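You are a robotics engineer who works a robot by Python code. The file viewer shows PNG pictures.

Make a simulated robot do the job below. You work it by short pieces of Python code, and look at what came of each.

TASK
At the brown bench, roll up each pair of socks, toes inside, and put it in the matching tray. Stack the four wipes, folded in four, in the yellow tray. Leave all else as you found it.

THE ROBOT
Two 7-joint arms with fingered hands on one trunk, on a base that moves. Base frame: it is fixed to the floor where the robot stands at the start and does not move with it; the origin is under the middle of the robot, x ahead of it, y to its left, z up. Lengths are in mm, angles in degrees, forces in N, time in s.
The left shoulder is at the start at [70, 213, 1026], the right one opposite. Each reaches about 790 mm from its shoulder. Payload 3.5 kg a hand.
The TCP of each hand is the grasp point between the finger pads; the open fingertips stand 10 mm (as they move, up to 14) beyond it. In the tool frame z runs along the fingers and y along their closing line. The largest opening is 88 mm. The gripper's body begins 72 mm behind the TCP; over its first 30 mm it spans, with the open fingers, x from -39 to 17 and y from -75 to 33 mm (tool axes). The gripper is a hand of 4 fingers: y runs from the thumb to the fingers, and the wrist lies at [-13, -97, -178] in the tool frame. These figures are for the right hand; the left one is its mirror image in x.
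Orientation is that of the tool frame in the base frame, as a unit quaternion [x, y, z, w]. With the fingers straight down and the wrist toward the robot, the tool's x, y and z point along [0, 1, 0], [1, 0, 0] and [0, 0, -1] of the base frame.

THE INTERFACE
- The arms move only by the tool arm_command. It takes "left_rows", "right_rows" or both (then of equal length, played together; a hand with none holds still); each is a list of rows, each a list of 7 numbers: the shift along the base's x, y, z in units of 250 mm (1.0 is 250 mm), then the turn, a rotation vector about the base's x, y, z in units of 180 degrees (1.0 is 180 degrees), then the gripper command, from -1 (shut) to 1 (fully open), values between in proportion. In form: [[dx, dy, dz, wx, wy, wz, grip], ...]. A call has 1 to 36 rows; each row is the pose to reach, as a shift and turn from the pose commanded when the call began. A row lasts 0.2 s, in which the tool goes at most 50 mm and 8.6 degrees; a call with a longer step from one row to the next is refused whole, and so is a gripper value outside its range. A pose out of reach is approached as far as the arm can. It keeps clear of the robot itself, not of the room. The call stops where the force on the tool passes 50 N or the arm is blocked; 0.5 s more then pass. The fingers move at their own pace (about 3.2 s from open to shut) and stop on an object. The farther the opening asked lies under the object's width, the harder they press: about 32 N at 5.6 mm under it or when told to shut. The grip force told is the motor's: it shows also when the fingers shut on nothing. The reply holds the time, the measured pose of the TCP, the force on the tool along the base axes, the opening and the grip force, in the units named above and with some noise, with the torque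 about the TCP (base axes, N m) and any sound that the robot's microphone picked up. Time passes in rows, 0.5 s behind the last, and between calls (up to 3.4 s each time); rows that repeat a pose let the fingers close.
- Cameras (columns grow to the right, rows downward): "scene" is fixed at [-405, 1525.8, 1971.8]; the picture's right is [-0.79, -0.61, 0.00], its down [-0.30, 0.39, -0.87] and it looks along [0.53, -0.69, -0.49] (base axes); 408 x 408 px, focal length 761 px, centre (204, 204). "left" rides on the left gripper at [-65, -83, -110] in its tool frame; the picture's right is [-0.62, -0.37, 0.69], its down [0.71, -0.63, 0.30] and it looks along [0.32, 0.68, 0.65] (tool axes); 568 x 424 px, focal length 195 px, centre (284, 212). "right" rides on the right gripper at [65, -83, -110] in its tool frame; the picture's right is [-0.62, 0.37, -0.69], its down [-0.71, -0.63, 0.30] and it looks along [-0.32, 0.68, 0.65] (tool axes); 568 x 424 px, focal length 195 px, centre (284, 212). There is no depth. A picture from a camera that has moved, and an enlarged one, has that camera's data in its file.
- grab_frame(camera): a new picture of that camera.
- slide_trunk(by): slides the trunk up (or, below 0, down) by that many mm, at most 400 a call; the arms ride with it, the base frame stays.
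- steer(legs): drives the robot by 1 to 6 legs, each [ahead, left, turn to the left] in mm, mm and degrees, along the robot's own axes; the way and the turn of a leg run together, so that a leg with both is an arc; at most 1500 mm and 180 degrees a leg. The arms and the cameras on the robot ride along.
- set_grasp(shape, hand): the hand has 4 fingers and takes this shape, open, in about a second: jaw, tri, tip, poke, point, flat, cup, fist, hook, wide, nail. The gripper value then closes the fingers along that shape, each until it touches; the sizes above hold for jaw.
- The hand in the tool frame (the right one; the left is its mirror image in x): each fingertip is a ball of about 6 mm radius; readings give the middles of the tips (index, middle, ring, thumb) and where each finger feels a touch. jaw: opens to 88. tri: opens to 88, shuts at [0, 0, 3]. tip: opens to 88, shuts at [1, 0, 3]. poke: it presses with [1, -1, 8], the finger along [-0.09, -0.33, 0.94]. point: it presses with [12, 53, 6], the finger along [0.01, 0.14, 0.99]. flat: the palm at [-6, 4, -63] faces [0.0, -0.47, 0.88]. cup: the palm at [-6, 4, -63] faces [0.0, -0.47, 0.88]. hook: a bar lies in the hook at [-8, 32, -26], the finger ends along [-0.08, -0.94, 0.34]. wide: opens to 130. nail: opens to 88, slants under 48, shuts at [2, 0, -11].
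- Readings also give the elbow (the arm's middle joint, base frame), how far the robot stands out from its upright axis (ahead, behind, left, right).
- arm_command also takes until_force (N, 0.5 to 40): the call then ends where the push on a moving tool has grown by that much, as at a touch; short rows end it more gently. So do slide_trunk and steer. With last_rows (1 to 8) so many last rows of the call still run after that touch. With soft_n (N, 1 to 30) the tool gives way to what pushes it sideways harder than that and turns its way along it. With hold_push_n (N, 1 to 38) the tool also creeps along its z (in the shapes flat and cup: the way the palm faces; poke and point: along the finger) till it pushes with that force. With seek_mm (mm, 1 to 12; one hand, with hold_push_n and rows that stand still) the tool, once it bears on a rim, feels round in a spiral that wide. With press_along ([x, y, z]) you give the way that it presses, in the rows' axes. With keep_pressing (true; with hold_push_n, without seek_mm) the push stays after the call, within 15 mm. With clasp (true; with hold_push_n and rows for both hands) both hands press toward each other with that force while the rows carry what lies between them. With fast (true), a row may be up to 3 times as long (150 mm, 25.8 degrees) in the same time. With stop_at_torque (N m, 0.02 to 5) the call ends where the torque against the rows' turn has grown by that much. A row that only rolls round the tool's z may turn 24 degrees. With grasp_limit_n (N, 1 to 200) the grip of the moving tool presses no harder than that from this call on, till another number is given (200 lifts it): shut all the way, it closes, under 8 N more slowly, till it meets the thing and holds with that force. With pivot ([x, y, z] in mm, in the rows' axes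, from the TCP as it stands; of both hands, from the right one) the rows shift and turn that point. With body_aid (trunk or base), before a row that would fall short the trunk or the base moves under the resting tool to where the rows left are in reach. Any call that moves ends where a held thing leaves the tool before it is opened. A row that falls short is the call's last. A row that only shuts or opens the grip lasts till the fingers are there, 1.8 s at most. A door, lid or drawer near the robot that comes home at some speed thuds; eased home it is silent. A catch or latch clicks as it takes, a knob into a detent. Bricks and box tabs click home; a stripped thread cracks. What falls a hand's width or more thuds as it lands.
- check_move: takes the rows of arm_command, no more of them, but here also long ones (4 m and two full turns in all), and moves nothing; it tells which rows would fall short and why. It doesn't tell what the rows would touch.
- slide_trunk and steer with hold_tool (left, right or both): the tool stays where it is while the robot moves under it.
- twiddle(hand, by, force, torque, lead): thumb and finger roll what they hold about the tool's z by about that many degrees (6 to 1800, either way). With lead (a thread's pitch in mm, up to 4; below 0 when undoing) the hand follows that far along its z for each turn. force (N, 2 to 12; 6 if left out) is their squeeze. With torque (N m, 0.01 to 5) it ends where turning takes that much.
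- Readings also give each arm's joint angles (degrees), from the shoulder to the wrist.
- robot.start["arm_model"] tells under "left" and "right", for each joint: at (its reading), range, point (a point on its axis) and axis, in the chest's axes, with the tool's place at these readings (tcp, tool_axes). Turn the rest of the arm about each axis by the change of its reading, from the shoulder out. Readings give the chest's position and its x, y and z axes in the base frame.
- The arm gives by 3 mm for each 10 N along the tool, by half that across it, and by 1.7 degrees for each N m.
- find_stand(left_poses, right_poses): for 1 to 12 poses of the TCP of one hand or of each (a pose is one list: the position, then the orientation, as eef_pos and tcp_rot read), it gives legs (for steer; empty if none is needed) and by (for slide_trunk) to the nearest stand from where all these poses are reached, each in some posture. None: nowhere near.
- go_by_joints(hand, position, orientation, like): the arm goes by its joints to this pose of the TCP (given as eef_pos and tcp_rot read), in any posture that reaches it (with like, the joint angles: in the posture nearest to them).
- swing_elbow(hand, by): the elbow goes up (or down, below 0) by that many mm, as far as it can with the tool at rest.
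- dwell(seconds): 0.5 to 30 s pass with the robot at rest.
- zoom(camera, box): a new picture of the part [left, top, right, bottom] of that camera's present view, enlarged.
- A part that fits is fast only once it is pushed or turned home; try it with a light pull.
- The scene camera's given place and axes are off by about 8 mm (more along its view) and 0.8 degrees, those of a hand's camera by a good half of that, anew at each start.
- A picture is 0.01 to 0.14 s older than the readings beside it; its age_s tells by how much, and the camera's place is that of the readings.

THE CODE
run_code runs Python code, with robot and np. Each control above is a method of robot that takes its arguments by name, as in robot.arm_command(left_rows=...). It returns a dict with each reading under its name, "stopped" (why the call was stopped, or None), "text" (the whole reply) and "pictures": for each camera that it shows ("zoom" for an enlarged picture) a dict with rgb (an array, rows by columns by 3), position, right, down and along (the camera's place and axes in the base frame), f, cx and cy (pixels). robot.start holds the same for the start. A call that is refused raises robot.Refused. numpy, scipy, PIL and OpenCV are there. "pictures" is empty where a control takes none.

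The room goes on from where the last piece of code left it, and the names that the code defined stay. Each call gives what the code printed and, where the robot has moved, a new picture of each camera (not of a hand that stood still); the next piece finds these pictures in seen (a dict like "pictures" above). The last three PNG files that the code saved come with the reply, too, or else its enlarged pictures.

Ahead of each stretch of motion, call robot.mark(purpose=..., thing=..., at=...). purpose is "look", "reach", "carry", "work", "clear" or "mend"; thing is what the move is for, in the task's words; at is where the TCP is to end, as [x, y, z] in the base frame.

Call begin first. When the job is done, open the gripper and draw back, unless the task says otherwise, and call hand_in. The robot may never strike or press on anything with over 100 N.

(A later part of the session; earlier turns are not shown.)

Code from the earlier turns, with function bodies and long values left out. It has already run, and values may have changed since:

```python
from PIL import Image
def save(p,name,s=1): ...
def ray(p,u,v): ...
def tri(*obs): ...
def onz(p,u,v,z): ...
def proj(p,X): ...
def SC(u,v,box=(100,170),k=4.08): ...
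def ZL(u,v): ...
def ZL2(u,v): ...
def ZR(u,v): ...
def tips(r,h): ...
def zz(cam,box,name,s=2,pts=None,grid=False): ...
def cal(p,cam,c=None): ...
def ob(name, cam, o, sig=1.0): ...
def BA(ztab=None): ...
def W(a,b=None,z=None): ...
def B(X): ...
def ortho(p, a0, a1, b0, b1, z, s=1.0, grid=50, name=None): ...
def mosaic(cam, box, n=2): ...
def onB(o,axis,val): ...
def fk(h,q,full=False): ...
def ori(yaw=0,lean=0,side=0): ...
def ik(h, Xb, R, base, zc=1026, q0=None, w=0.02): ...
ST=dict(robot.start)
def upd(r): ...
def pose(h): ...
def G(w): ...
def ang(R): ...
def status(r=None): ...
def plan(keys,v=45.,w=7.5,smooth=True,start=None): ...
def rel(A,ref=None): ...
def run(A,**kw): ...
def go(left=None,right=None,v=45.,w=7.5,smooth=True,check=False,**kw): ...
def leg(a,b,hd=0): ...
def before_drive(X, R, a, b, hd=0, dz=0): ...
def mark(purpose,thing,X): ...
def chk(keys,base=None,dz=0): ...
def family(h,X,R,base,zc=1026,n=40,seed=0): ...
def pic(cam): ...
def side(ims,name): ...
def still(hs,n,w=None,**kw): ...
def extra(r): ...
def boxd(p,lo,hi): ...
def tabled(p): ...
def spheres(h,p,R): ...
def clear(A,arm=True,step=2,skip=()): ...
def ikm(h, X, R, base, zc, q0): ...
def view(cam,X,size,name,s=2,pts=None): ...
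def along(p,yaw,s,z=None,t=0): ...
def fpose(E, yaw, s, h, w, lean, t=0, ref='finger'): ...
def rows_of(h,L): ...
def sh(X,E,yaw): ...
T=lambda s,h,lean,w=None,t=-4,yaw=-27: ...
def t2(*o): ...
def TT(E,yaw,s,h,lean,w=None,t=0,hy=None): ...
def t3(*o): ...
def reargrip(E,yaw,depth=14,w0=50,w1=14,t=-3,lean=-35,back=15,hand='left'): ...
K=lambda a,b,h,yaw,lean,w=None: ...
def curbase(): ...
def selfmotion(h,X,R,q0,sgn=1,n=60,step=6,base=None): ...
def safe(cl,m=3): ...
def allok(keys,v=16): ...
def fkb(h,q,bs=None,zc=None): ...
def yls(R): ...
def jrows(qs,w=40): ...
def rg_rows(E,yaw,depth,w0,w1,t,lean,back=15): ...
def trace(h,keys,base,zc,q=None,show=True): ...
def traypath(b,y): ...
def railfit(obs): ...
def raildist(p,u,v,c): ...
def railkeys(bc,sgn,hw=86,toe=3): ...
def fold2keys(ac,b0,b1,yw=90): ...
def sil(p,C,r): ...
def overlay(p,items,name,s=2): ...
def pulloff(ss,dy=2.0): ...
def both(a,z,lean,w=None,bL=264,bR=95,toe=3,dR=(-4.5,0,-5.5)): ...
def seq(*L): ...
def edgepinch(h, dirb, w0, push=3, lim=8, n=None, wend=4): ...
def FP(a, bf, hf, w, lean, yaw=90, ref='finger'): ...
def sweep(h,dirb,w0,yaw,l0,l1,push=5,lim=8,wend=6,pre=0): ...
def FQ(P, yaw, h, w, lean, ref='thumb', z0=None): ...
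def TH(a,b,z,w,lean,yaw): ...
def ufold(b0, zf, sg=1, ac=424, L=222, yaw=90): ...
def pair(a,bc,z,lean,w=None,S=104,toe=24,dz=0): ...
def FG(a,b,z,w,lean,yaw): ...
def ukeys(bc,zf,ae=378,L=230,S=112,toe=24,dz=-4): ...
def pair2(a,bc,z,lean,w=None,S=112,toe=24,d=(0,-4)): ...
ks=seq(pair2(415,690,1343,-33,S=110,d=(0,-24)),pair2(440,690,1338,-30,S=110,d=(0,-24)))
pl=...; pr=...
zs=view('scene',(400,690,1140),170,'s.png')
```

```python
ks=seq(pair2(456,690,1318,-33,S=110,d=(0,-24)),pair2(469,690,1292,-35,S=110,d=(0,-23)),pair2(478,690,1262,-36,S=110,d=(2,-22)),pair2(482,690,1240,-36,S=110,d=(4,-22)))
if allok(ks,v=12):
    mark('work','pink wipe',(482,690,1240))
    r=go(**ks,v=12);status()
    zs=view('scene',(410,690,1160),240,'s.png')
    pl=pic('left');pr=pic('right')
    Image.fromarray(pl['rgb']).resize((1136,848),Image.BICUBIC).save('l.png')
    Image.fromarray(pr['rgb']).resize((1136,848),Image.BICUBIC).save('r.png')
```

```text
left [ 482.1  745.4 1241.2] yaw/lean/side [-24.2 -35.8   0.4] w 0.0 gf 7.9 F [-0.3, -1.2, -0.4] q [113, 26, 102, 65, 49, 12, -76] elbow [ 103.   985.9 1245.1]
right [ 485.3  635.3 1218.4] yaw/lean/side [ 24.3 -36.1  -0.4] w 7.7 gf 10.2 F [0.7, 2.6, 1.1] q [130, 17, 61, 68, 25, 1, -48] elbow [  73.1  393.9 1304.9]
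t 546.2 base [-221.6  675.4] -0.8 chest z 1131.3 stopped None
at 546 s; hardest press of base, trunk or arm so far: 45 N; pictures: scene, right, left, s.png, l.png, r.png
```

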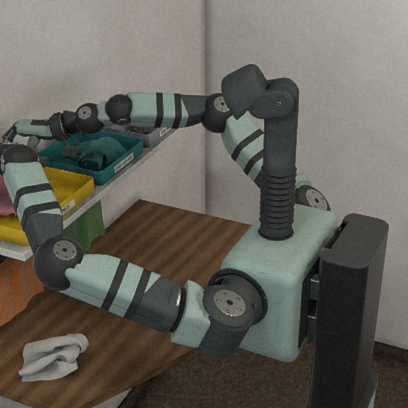

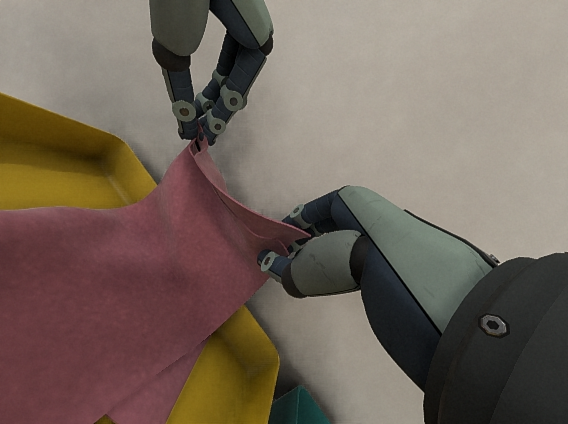

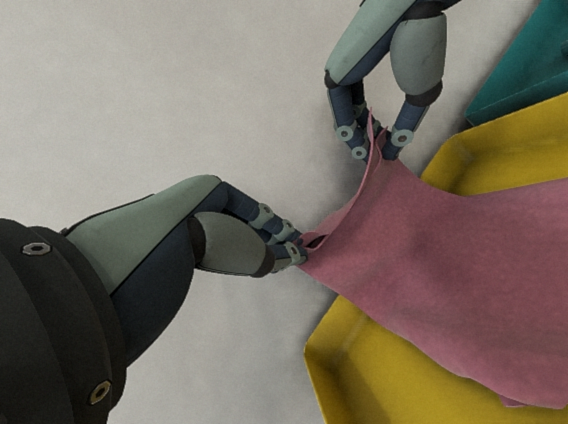

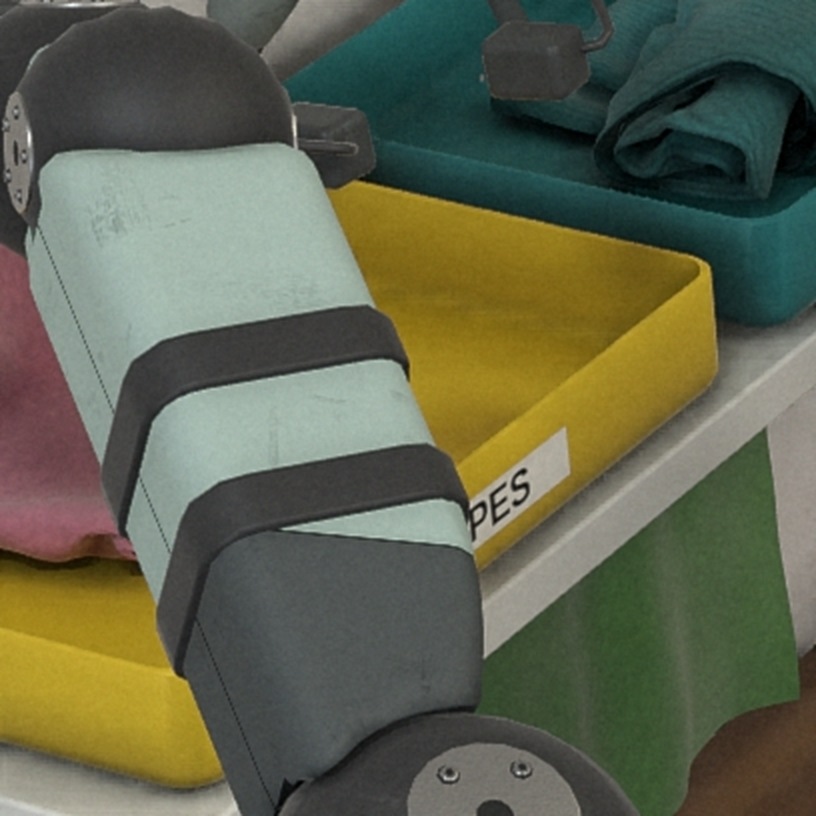

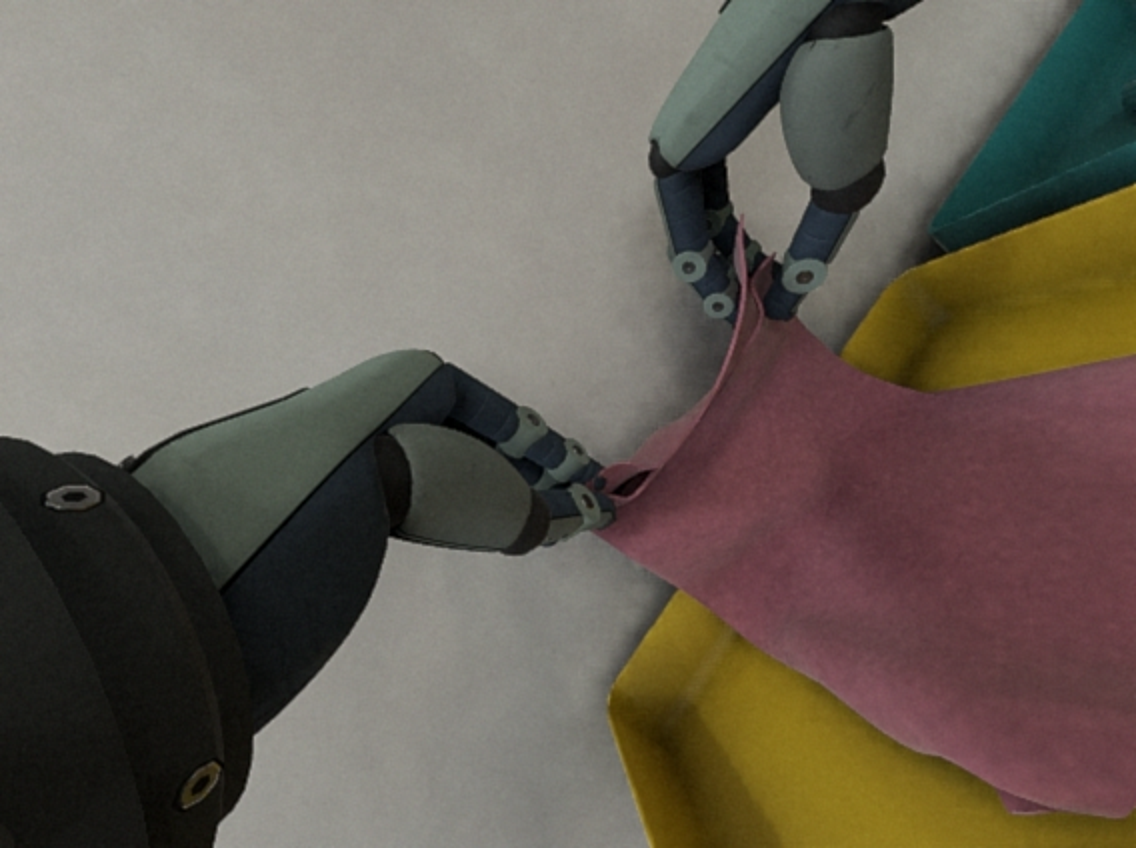

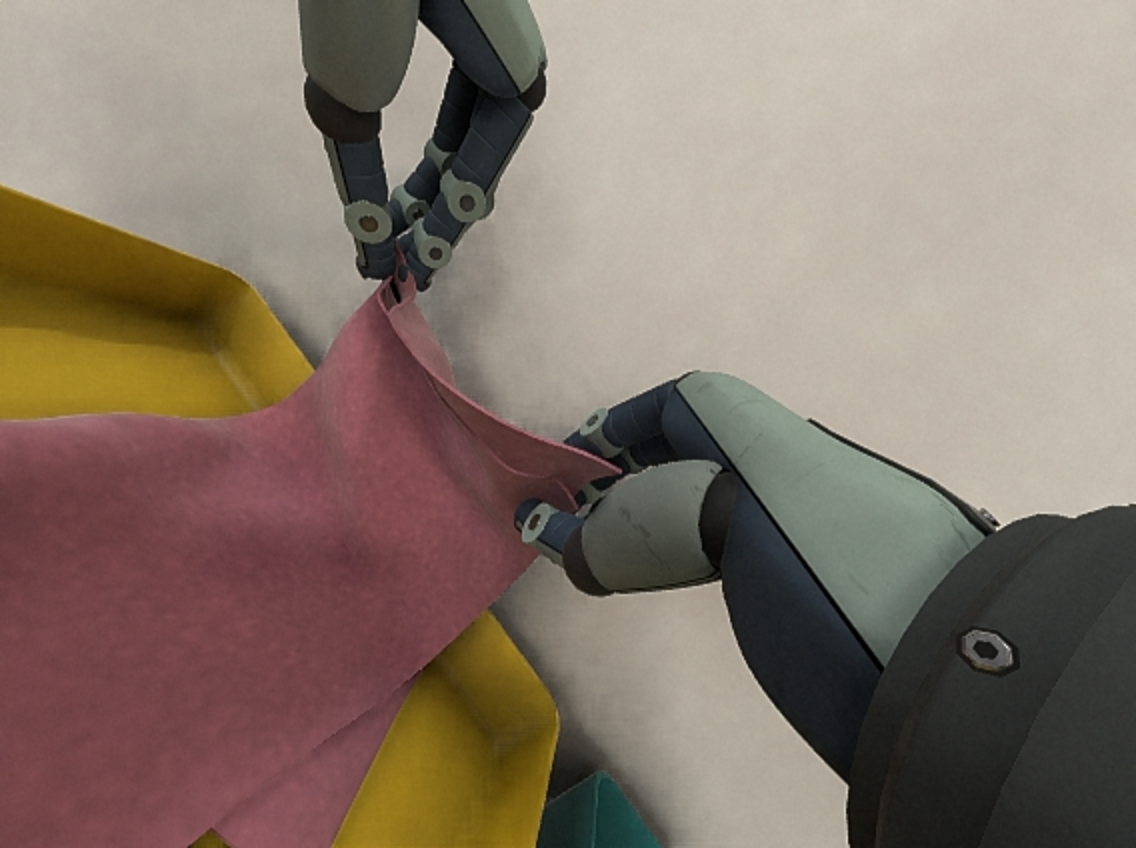

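```python
ks=seq(pair2(472,690,1226,-33,S=110,d=(6,-20)),pair2(452,690,1210,-28,S=110,d=(10,-18)),pair2(432,690,1192,-22,S=110,d=(13,-15)))
if allok(ks,v=10):
    mark('work','pink wipe',(432,690,1192))
    r=go(**ks,v=10);status()
    pl=pic('left');pr=pic('right')
    zs=view('scene',(410,690,1160),240,'s0.png')
    a=ortho(pl,310,540,530,830,1124,s=2);b=ortho(pr,310,540,530,830,1124,s=2)
    im=Image.new('RGB',(1200,460));im.paste(a,(0,0));im.paste(b,(600,0));im.save('o.png')
    Image.fromarray(pl['rgb']).resize((1136,848),Image.BICUBIC).save('l.png')
    Image.fromarray(pr['rgb']).resize((1136,848),Image.BICUBIC).save('r.png')
```

```text
left [ 430.9  744.7 1192.2] yaw/lean/side [-24.  -22.1  -0.2] w 0.0 gf 7.7 F [-0.1, -1.3, -0.3] q [115, 27, 101, 71, 64, 10, -67] elbow [  98.6  988.9 1253. ]
right [ 444.9  634.6 1177.5] yaw/lean/side [ 23.8 -21.9   0.3] w 7.7 gf 10.0 F [0.6, 2.1, 0.8] q [132, 16, 62, 71, 37, -8, -45] elbow [  66.5  400.7 1313.9]
t 548.3 base [-221.6  675.4] -0.8 chest z 1130.1 stopped None
at 548 s; hardest press of base, trunk or arm so far: 45 N; pictures: scene, right, left, o.png, l.png, r.png
```

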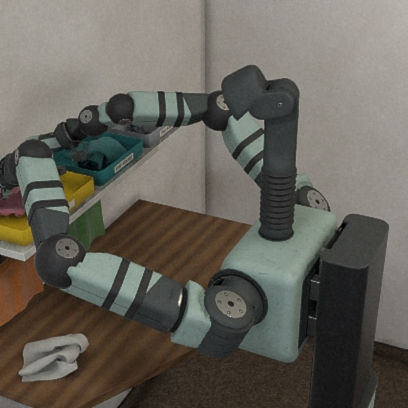

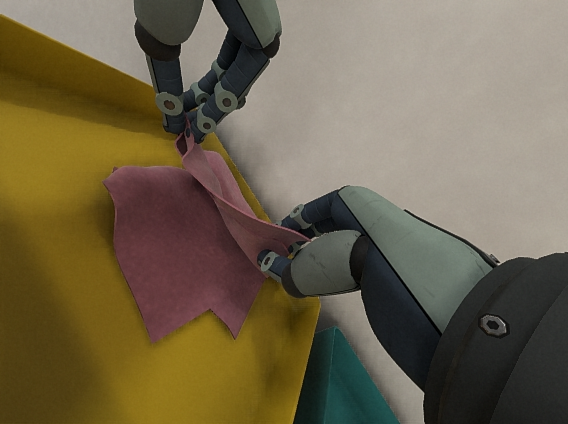

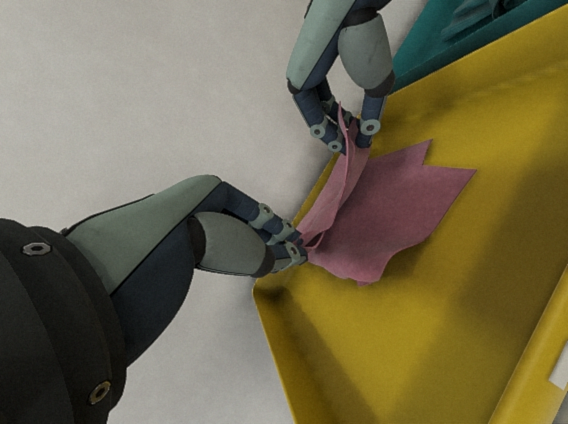

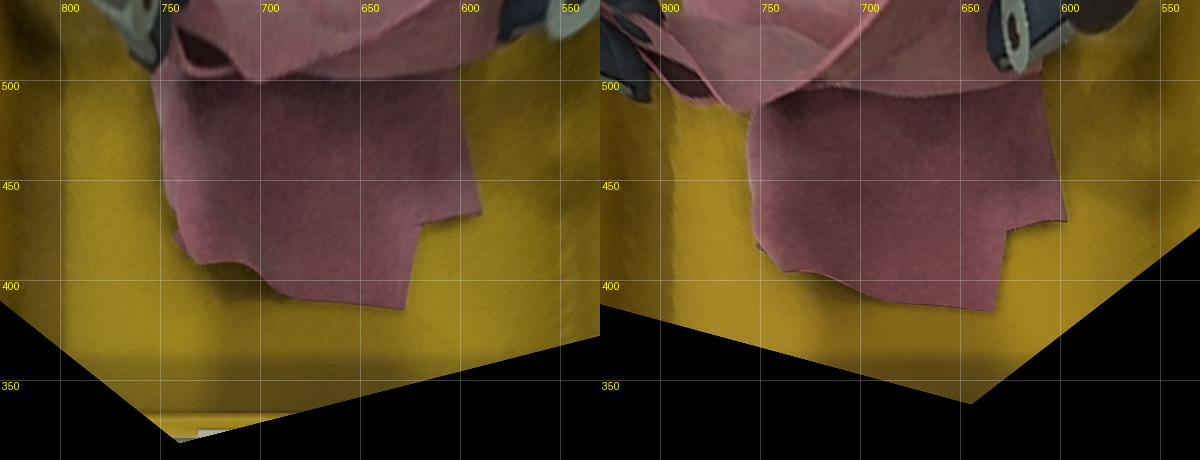

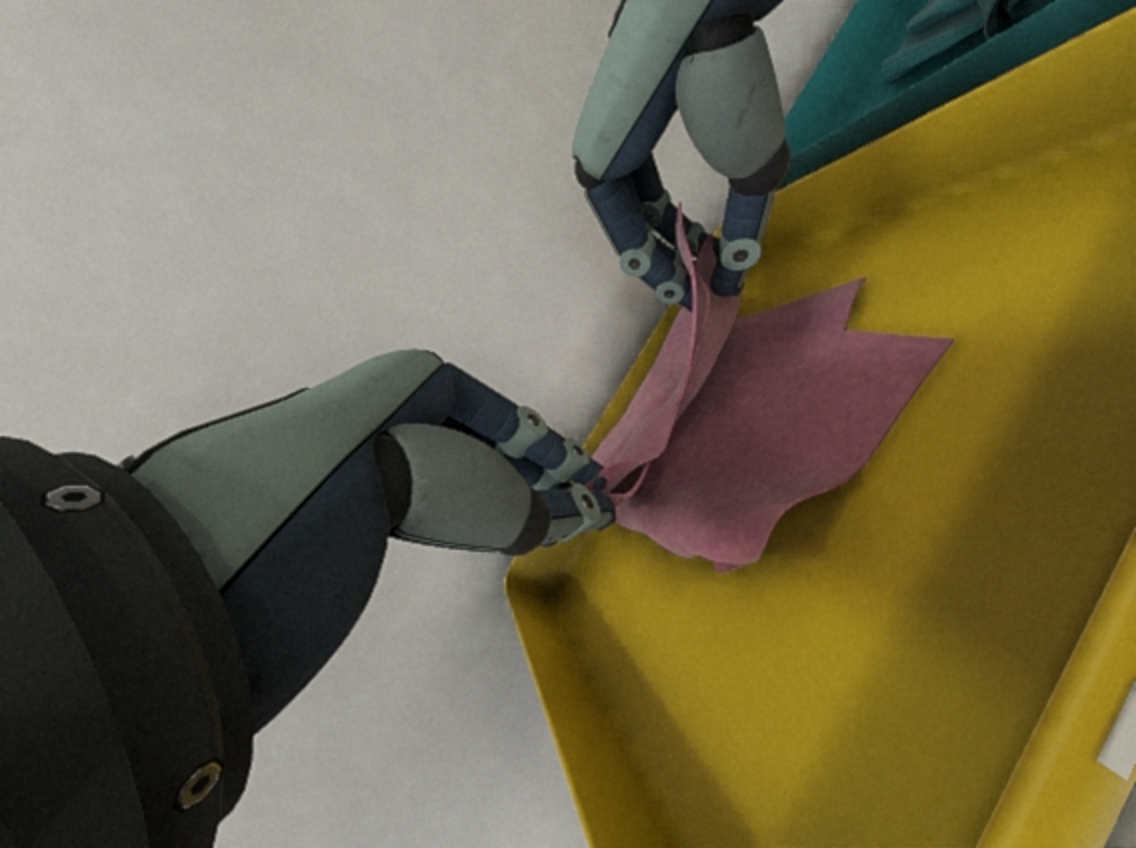

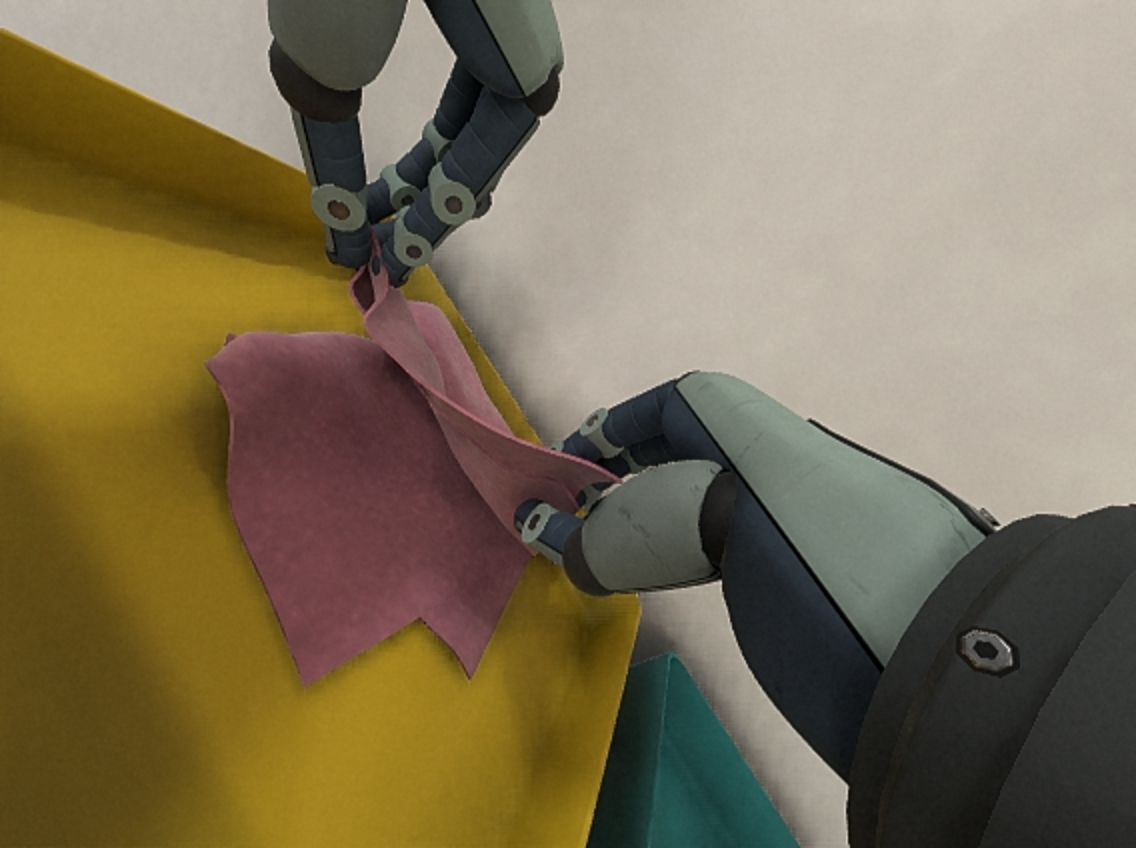

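```python
ks=seq(pair2(438,690,1250,-30,S=111,d=(6,-20)),pair2(415,690,1335,-38,S=111,d=(0,-20)),pair2(350,712,1408,-42,S=111,d=(0,-20)))
lay=seq(pair2(200,406,1150,-42,d=(0,-20)),pair2(228,406,1025,-40,d=(0,-20)),pair2(205,406,990,-38,d=(0,-20)),pair2(130,406,920,-34,d=(4,-18)),pair2(50,406,850,-30,d=(10,-12)),pair2(-17,406,803,-28,d=(16,-4)))
print(chk(lay,base=(-450,370,0)))
if allok(ks,v=25):
    mark('mend','pink wipe',(122,406,1408))
    r=go(**ks,v=25)
    r=upd(robot.steer(legs=[leg(-450,370,0)]));status()
    print(allok(lay,v=30))
```

```text
every row is in reach
left [ 120.4  466.9 1408.5] yaw/lean/side [-23.3 -41.8   0.3] w 0.0 gf 7.3 F [-0.5, -0.9, -0.4] q [133, 30, 111, 72, 69, 10, -65] elbow [-191.7  704.9 1322. ]
right [ 122.   356.3 1388.1] yaw/lean/side [ 24.6 -42.2  -0.1] w 7.7 gf 10.2 F [0.3, 2.6, 0.7] q [152, 21, 71, 79, 42, -3, -38] elbow [-242.9   74.9 1379.1]
t 554.7 base [-456.1  366.6] -0.5 chest z 1131.1 stopped None
True
at 555 s; hardest press of base, trunk or arm so far: 45 N; pictures: scene, right, left
```

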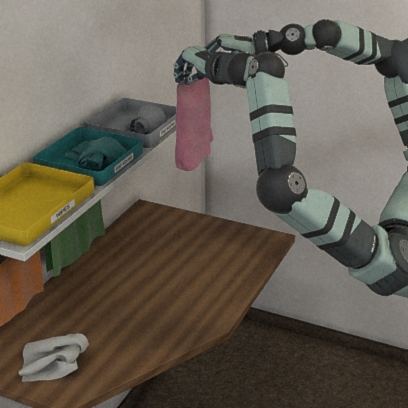

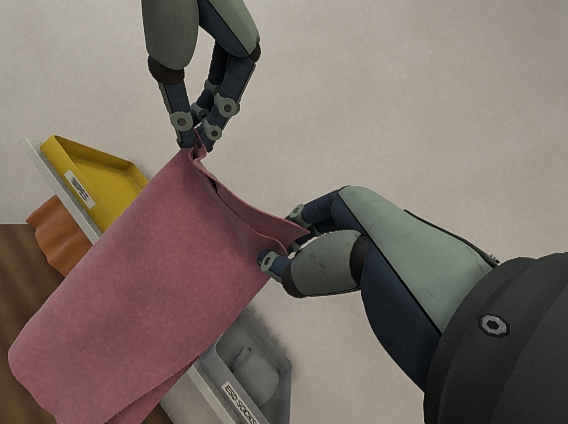

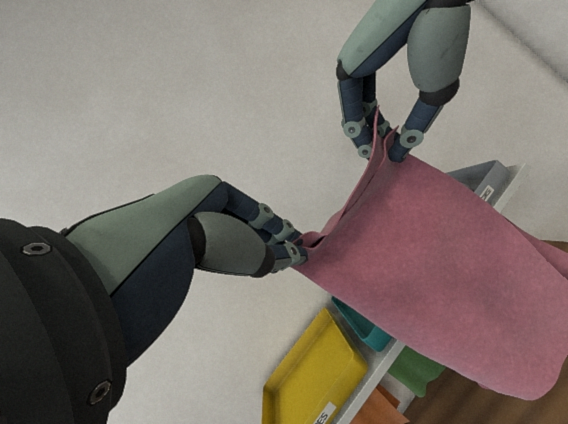

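```python
lay=seq(pair2(205,406,1150,-42,d=(0,-20)),pair2(238,406,1030,-40,d=(0,-20)),pair2(222,406,1000,-38,d=(0,-20)),pair2(145,406,925,-34,d=(4,-18)),pair2(60,406,850,-30,d=(10,-12)),pair2(15,406,816,-28,d=(14,-8)),pair2(-16,406,803,-28,d=(16,-5)))
if allok(lay,v=30):
    mark('mend','pink wipe',(-16,406,803))
    r=go(**lay,v=[50,40,22,28,28,22,14]);status()
    zs=view('scene',(110,400,780),400,'s.png')
    pl=pic('left');pr=pic('right')
    Image.fromarray(pl['rgb']).resize((1136,848),Image.BICUBIC).save('l.png')
    Image.fromarray(pr['rgb']).resize((1136,848),Image.BICUBIC).save('r.png')
```

```text
Traceback (most recent call last):
  File "code198", line 4, in <module>
    r=go(**lay,v=[50,40,22,28,28,22,14]);status()
  File "code10", line 55, in go
    return run(A,**kw)
  File "code10", line 46, in run
    r=upd(robot.arm_command(**rel(a),**kw))
          ~~~~~~~~~~~~~~~~~^^^^^^^^^^^^^^^
Refused: row 1 steps farther than a row can; nothing moved
at 557 s; hardest press of base, trunk or arm so far: 45 N; pictures: scene
```

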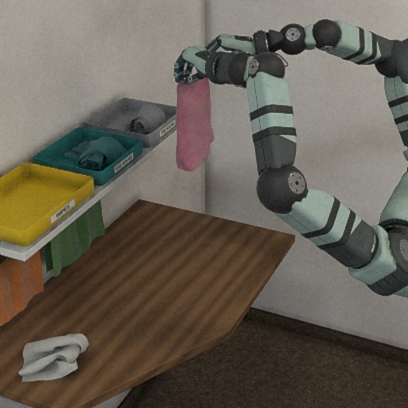

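```python
mark('mend','pink wipe',(-16,406,803))
r=go(**lay,v=[44,38,22,28,28,22,14]);status()
zs=view('scene',(110,400,780),400,'s.png')
pl=pic('left');pr=pic('right')
Image.fromarray(pl['rgb']).resize((1136,848),Image.BICUBIC).save('l.png')
Image.fromarray(pr['rgb']).resize((1136,848),Image.BICUBIC).save('r.png')
```

```text
left [-14.3 462.9 802.5] yaw/lean/side [-24.  -28.1  -0.2] w 0.0 gf 8.1 F [-0.1, -2.0, -0.1] q [52, 54, 71, 128, -43, 45, -132] elbow [-230.3  801.8 1002.9]
right [  0.  350.9 797.8] yaw/lean/side [ 24.1 -28.   -0.1] w 7.6 gf 10.4 F [0.4, 3.2, 0.7] q [96, 5, 17, 118, -58, 70, -84] elbow [ -88.3  133.1 1133. ]
t 562.9 base [-456.   366.5] -0.4 chest z 1130.7 stopped None
at 563 s; hardest press of base, trunk or arm so far: 45 N; pictures: scene, right, left, s.png, l.png, r.png
```

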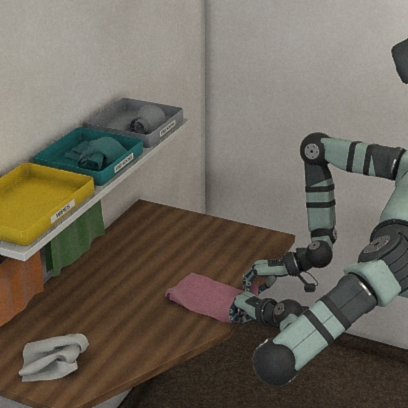

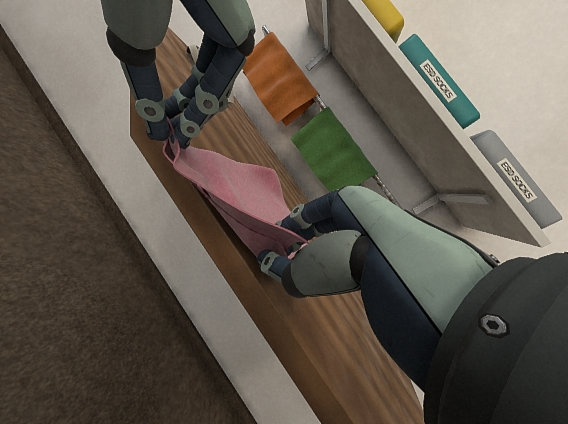

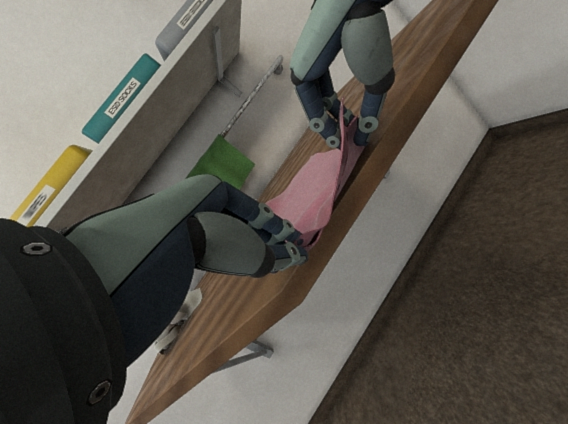

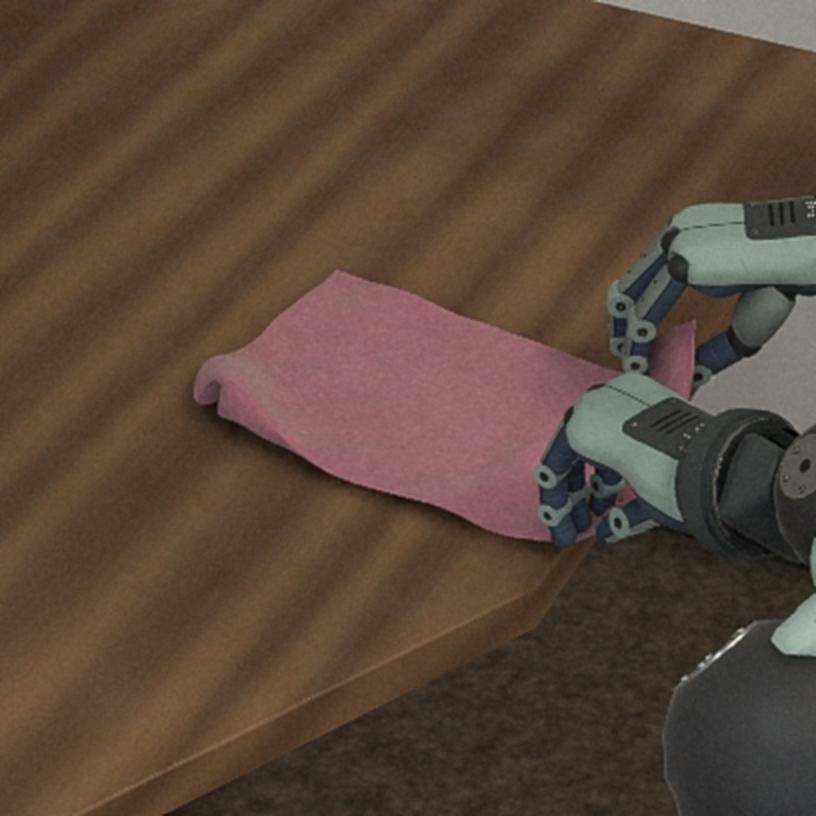

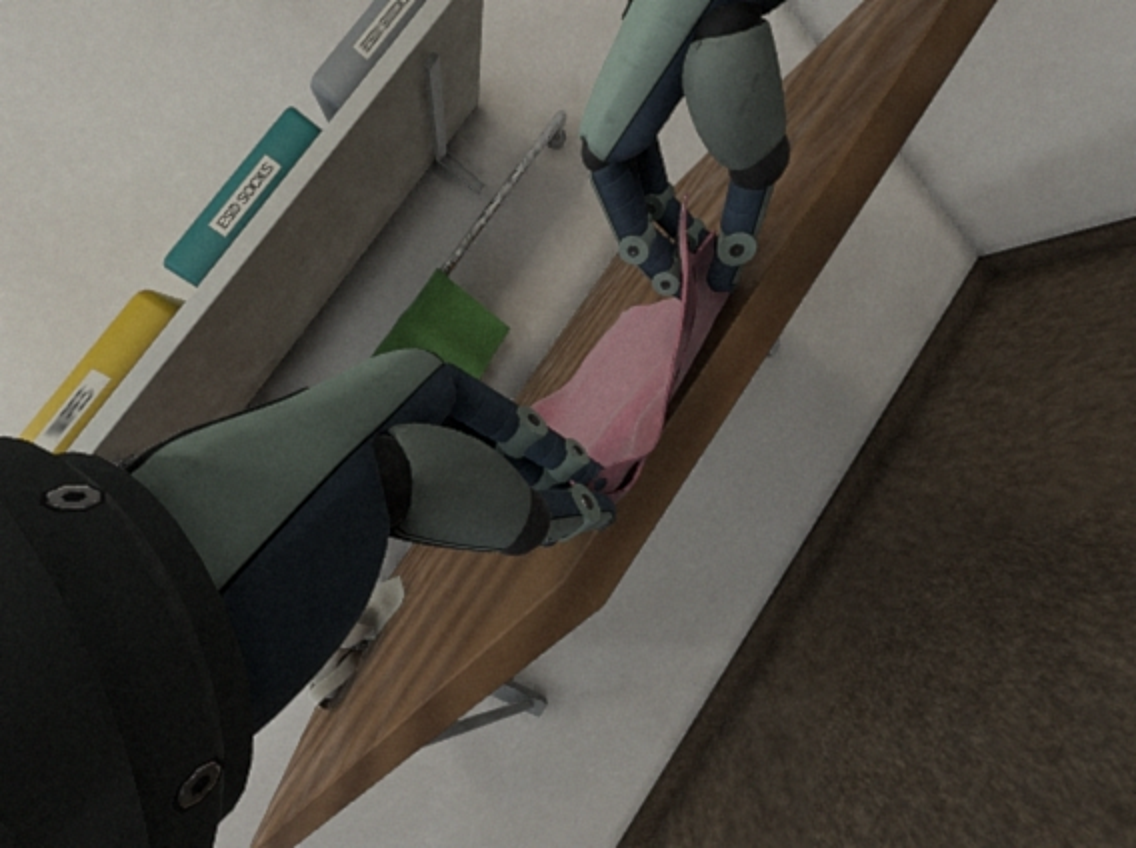

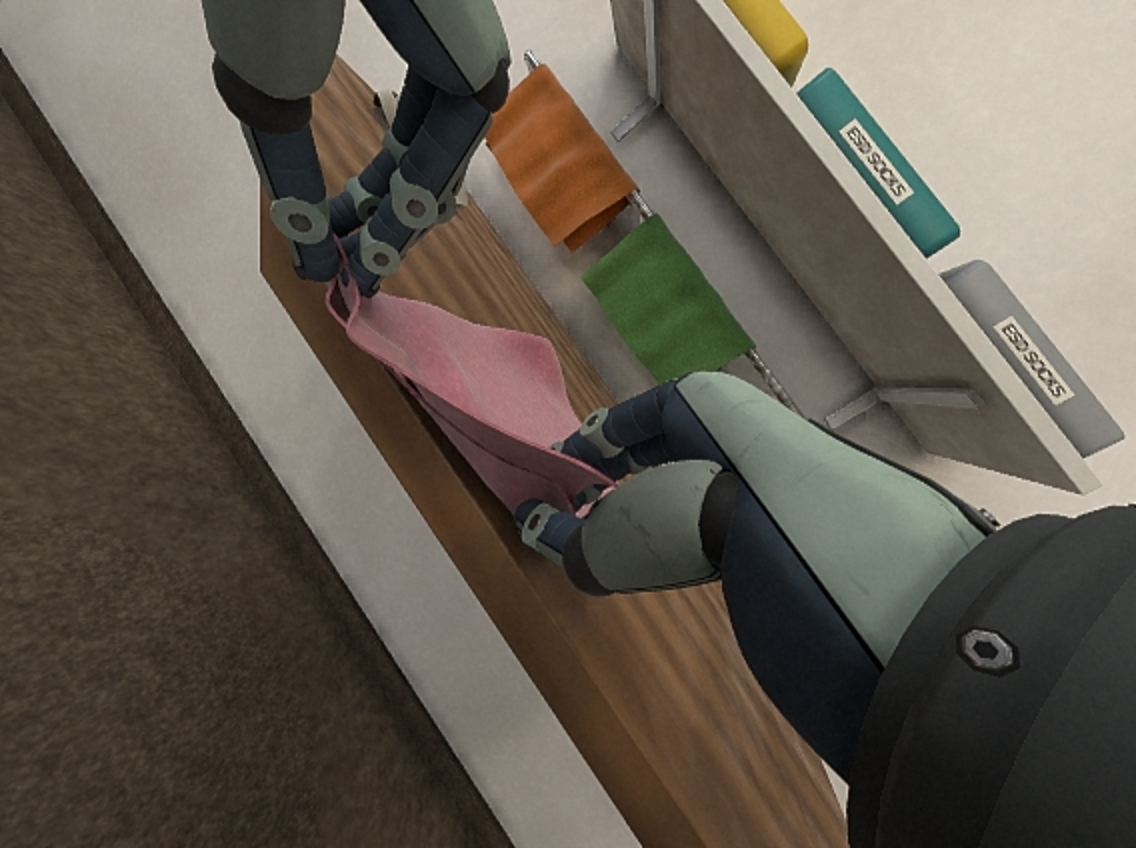

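```python
print([onB((zs,u/2,v/2),2,782).tolist() for u,v in [(337,270),(420,295),(510,330),(610,368),(205,400),(330,478),(540,540)]])
print(t3((zs,337,270),(pl,622,310)))
ortho(zs,-40,280,280,520,782,s=3,name='o.png');zs2=view('scene',(200,400,785),190,'s.png');zl=view('left',(0,352,800),70,'l.png')
```

```text
[[193.8, 310.0, 782.0], [145.6, 312.3, 782.0], [91.7, 321.1, 782.0], [33.6, 329.9, 782.0], [203.7, 437.9, 782.0], [120.7, 468.2, 782.0], [11.1, 469.4, 782.0]]
(array([192.3, 312.1, 784.9]), [1.0, 1.0])
at 563 s; hardest press of base, trunk or arm so far: 45 N; pictures: o.png, s.png, l.png
```

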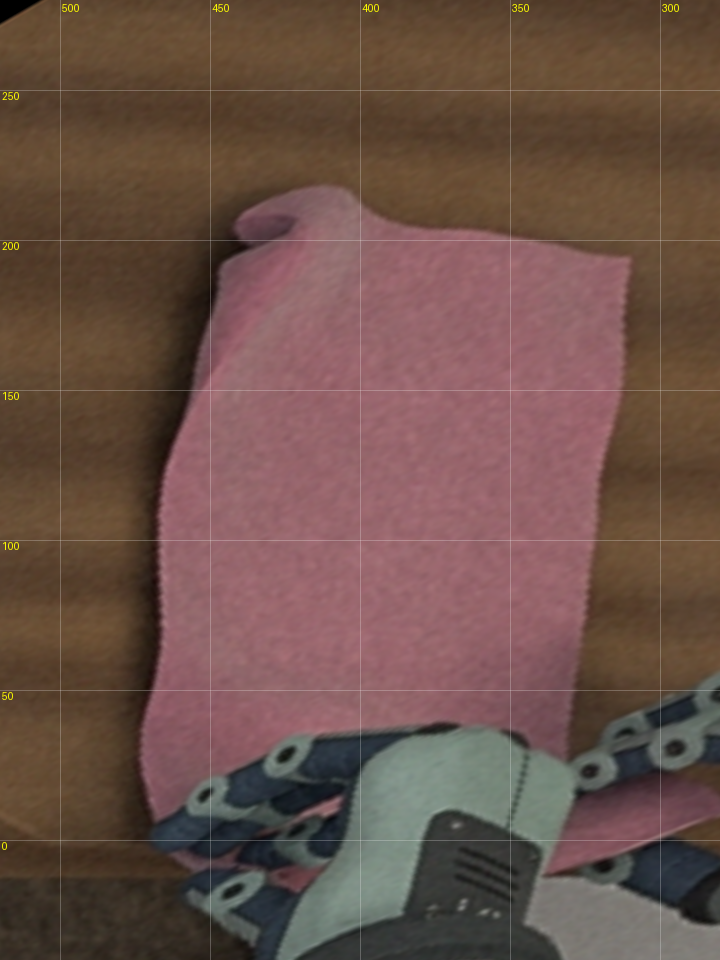

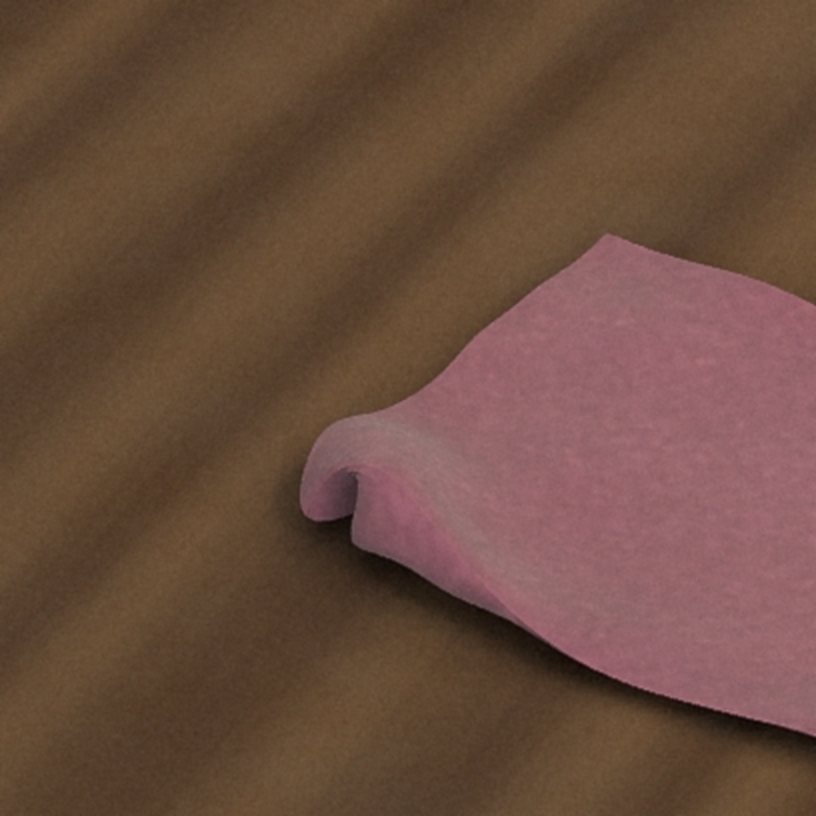

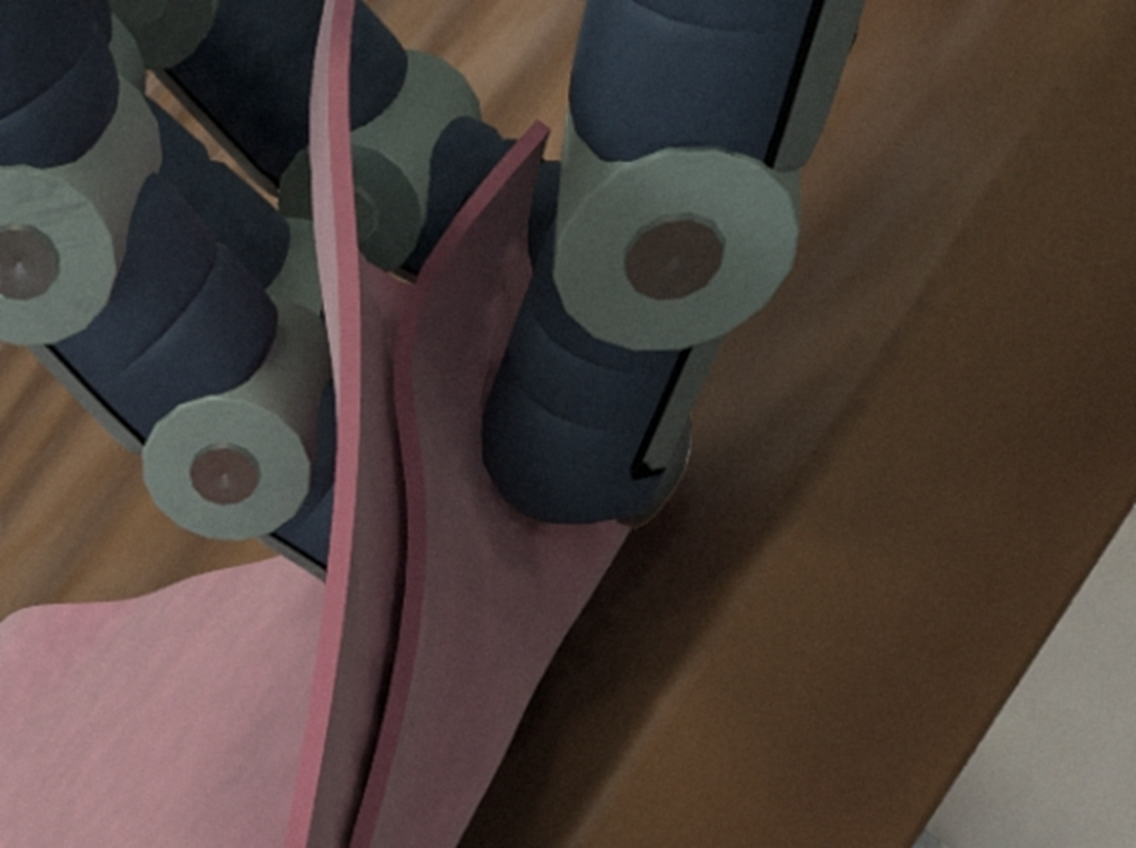

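```python
def FL(a,b,z,w,lean,yaw,ref='finger'): return FQ((a,b),yaw,z,w,lean,ref,z0=0)
ks=[((-18,464,802),ori(-24,-27),20),((-30,468,810),ori(-25,-20),24),((-10,462,852),ori(-32,-10),20),((100,385,850),ori(-50,4),8),FL(172,324,805,6,10,-58),FL(172,324,794,6,10,-58)]
if allok({'left':ks},v=20):
    mark('mend','pink wipe',ks[-1][0])
    r=go(left=ks,v=[6,10,28,35,30,10]);status();print(B(tips(ST,'left')).round(1))
    zs=view('scene',(110,400,780),400,'s.png')
    pl=pic('left');pr=pic('right')
    Image.fromarray(pl['rgb']).resize((1136,848),Image.BICUBIC).save('l.png')
    Image.fromarray(pr['rgb']).resize((1136,848),Image.BICUBIC).save('r.png')
```

```text
left [167.9 331.9 798.7] yaw/lean/side [-58.1  10.2   0. ] w 5.6 gf 0.0 F [-0.4, -1.1, 0.3] q [87, -11, 56, 27, 40, -30, -89] elbow [ -97.1  499.8 1099.9]
right [6.000e-01 3.500e+02 7.981e+02] yaw/lean/side [ 24.  -28.    0.1] w 7.7 gf 10.1 F [0.5, 2.1, 1.0] q [96, 5, 16, 119, -58, 70, -84] elbow [ -88.1  134.9 1134. ]
t 566.7 base [-456.1  366.6] -0.4 chest z 1131.1 stopped None
[[167.8 322.1 794.1]
 [179.5 329.9 794.7]
 [192.3 335.4 797.2]
 [162.5 340.1 797. ]]
at 567 s; hardest press of base, trunk or arm so far: 45 N; pictures: scene, left, s.png, l.png, r.png
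```

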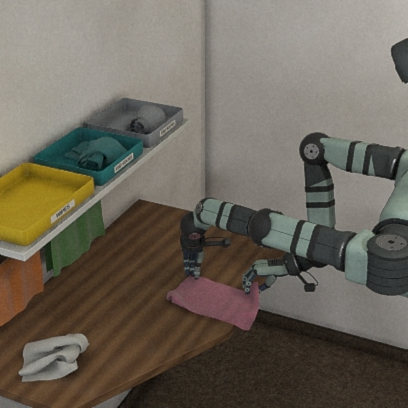

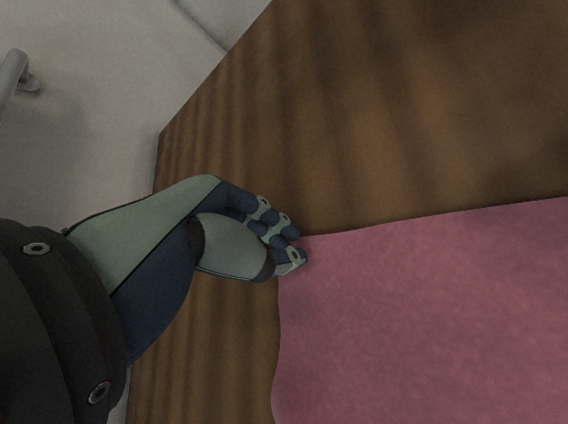

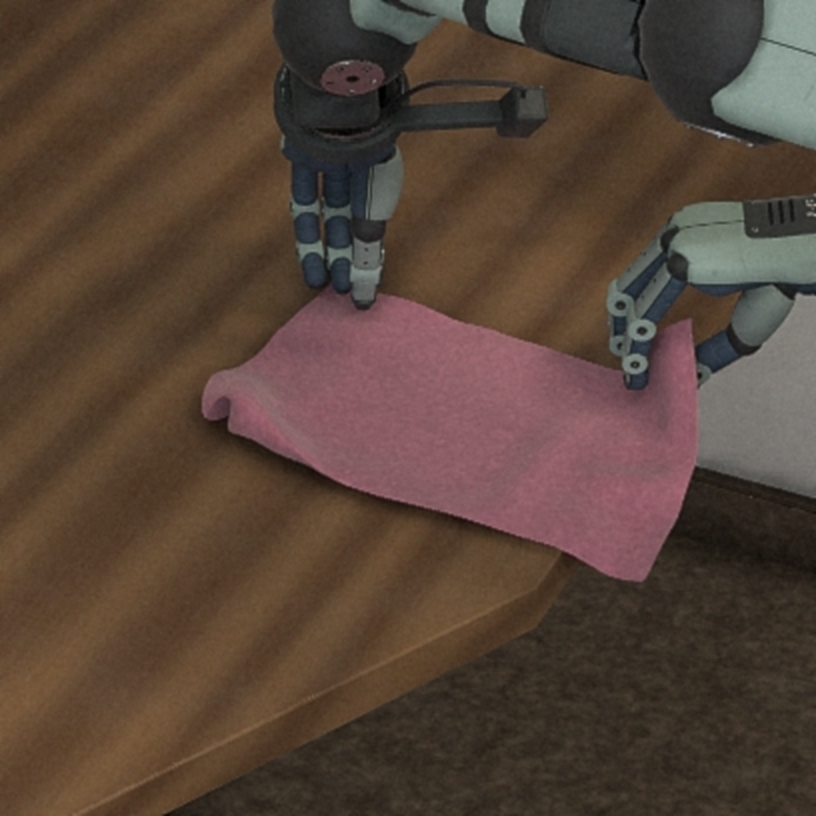

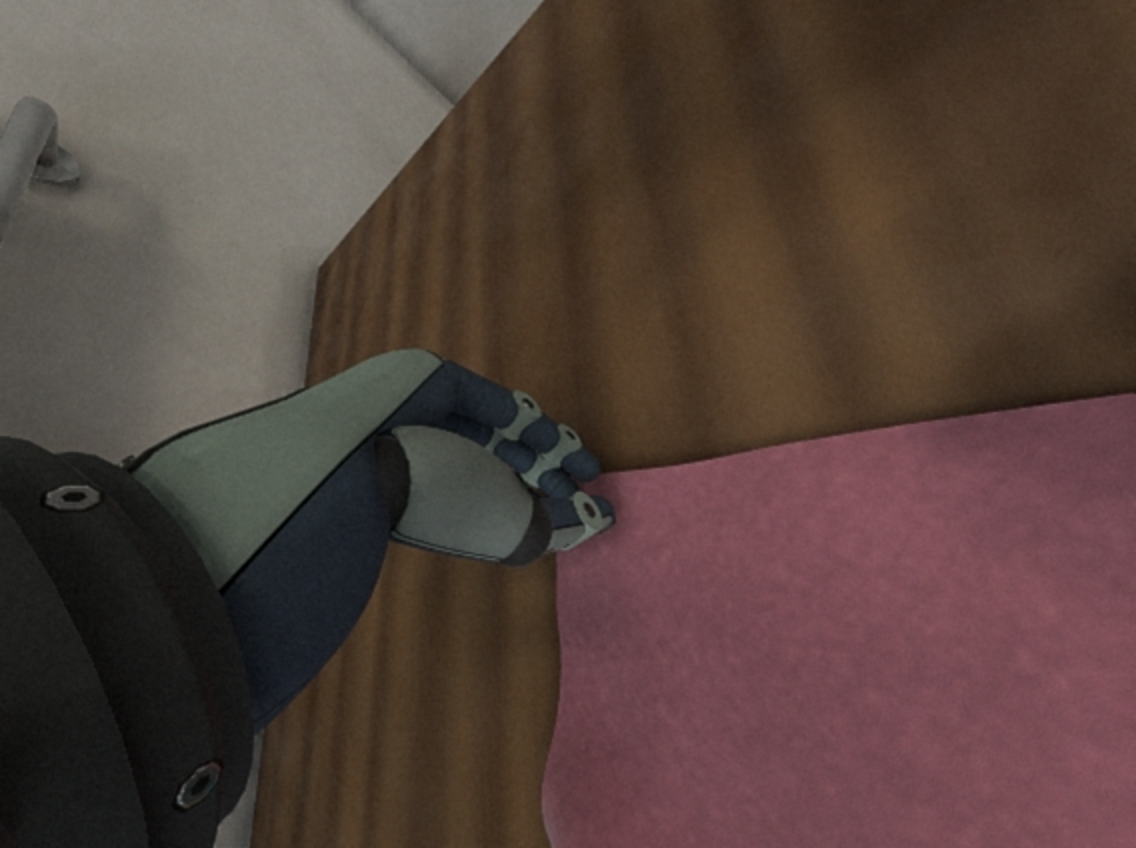

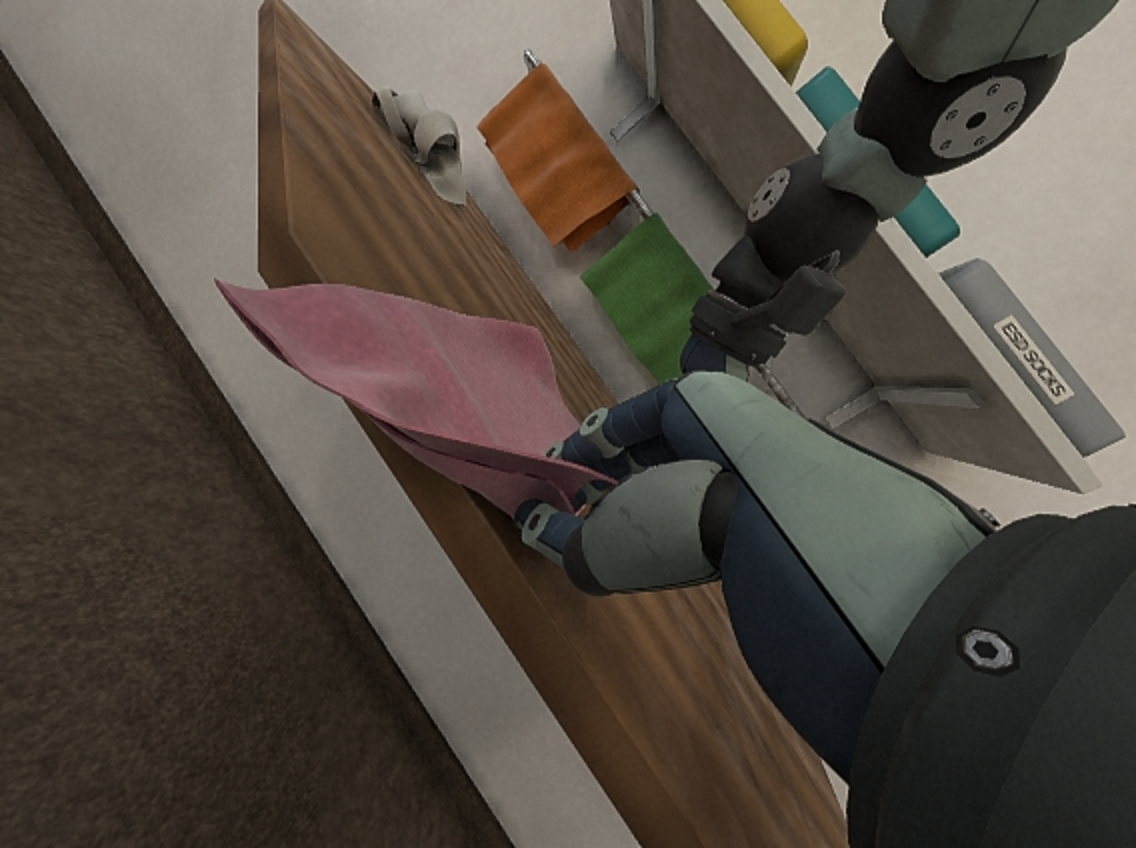

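```python
print([onB((pl,u/2,v/2),2,784).tolist() for u,v in [(605,472),(700,462),(900,425),(555,565),(560,680),(545,800)]])
ortho(pl,120,220,290,400,784,s=7,grid=20,name='o.png')
```

```text
[[165.2, 322.7, 784.0], [126.0, 326.4, 784.0], [70.5, 327.2, 784.0], [195.6, 357.5, 784.0], [197.4, 400.7, 784.0], [209.2, 442.1, 784.0]]
at 567 s; hardest press of base, trunk or arm so far: 45 N; pictures: o.png
```

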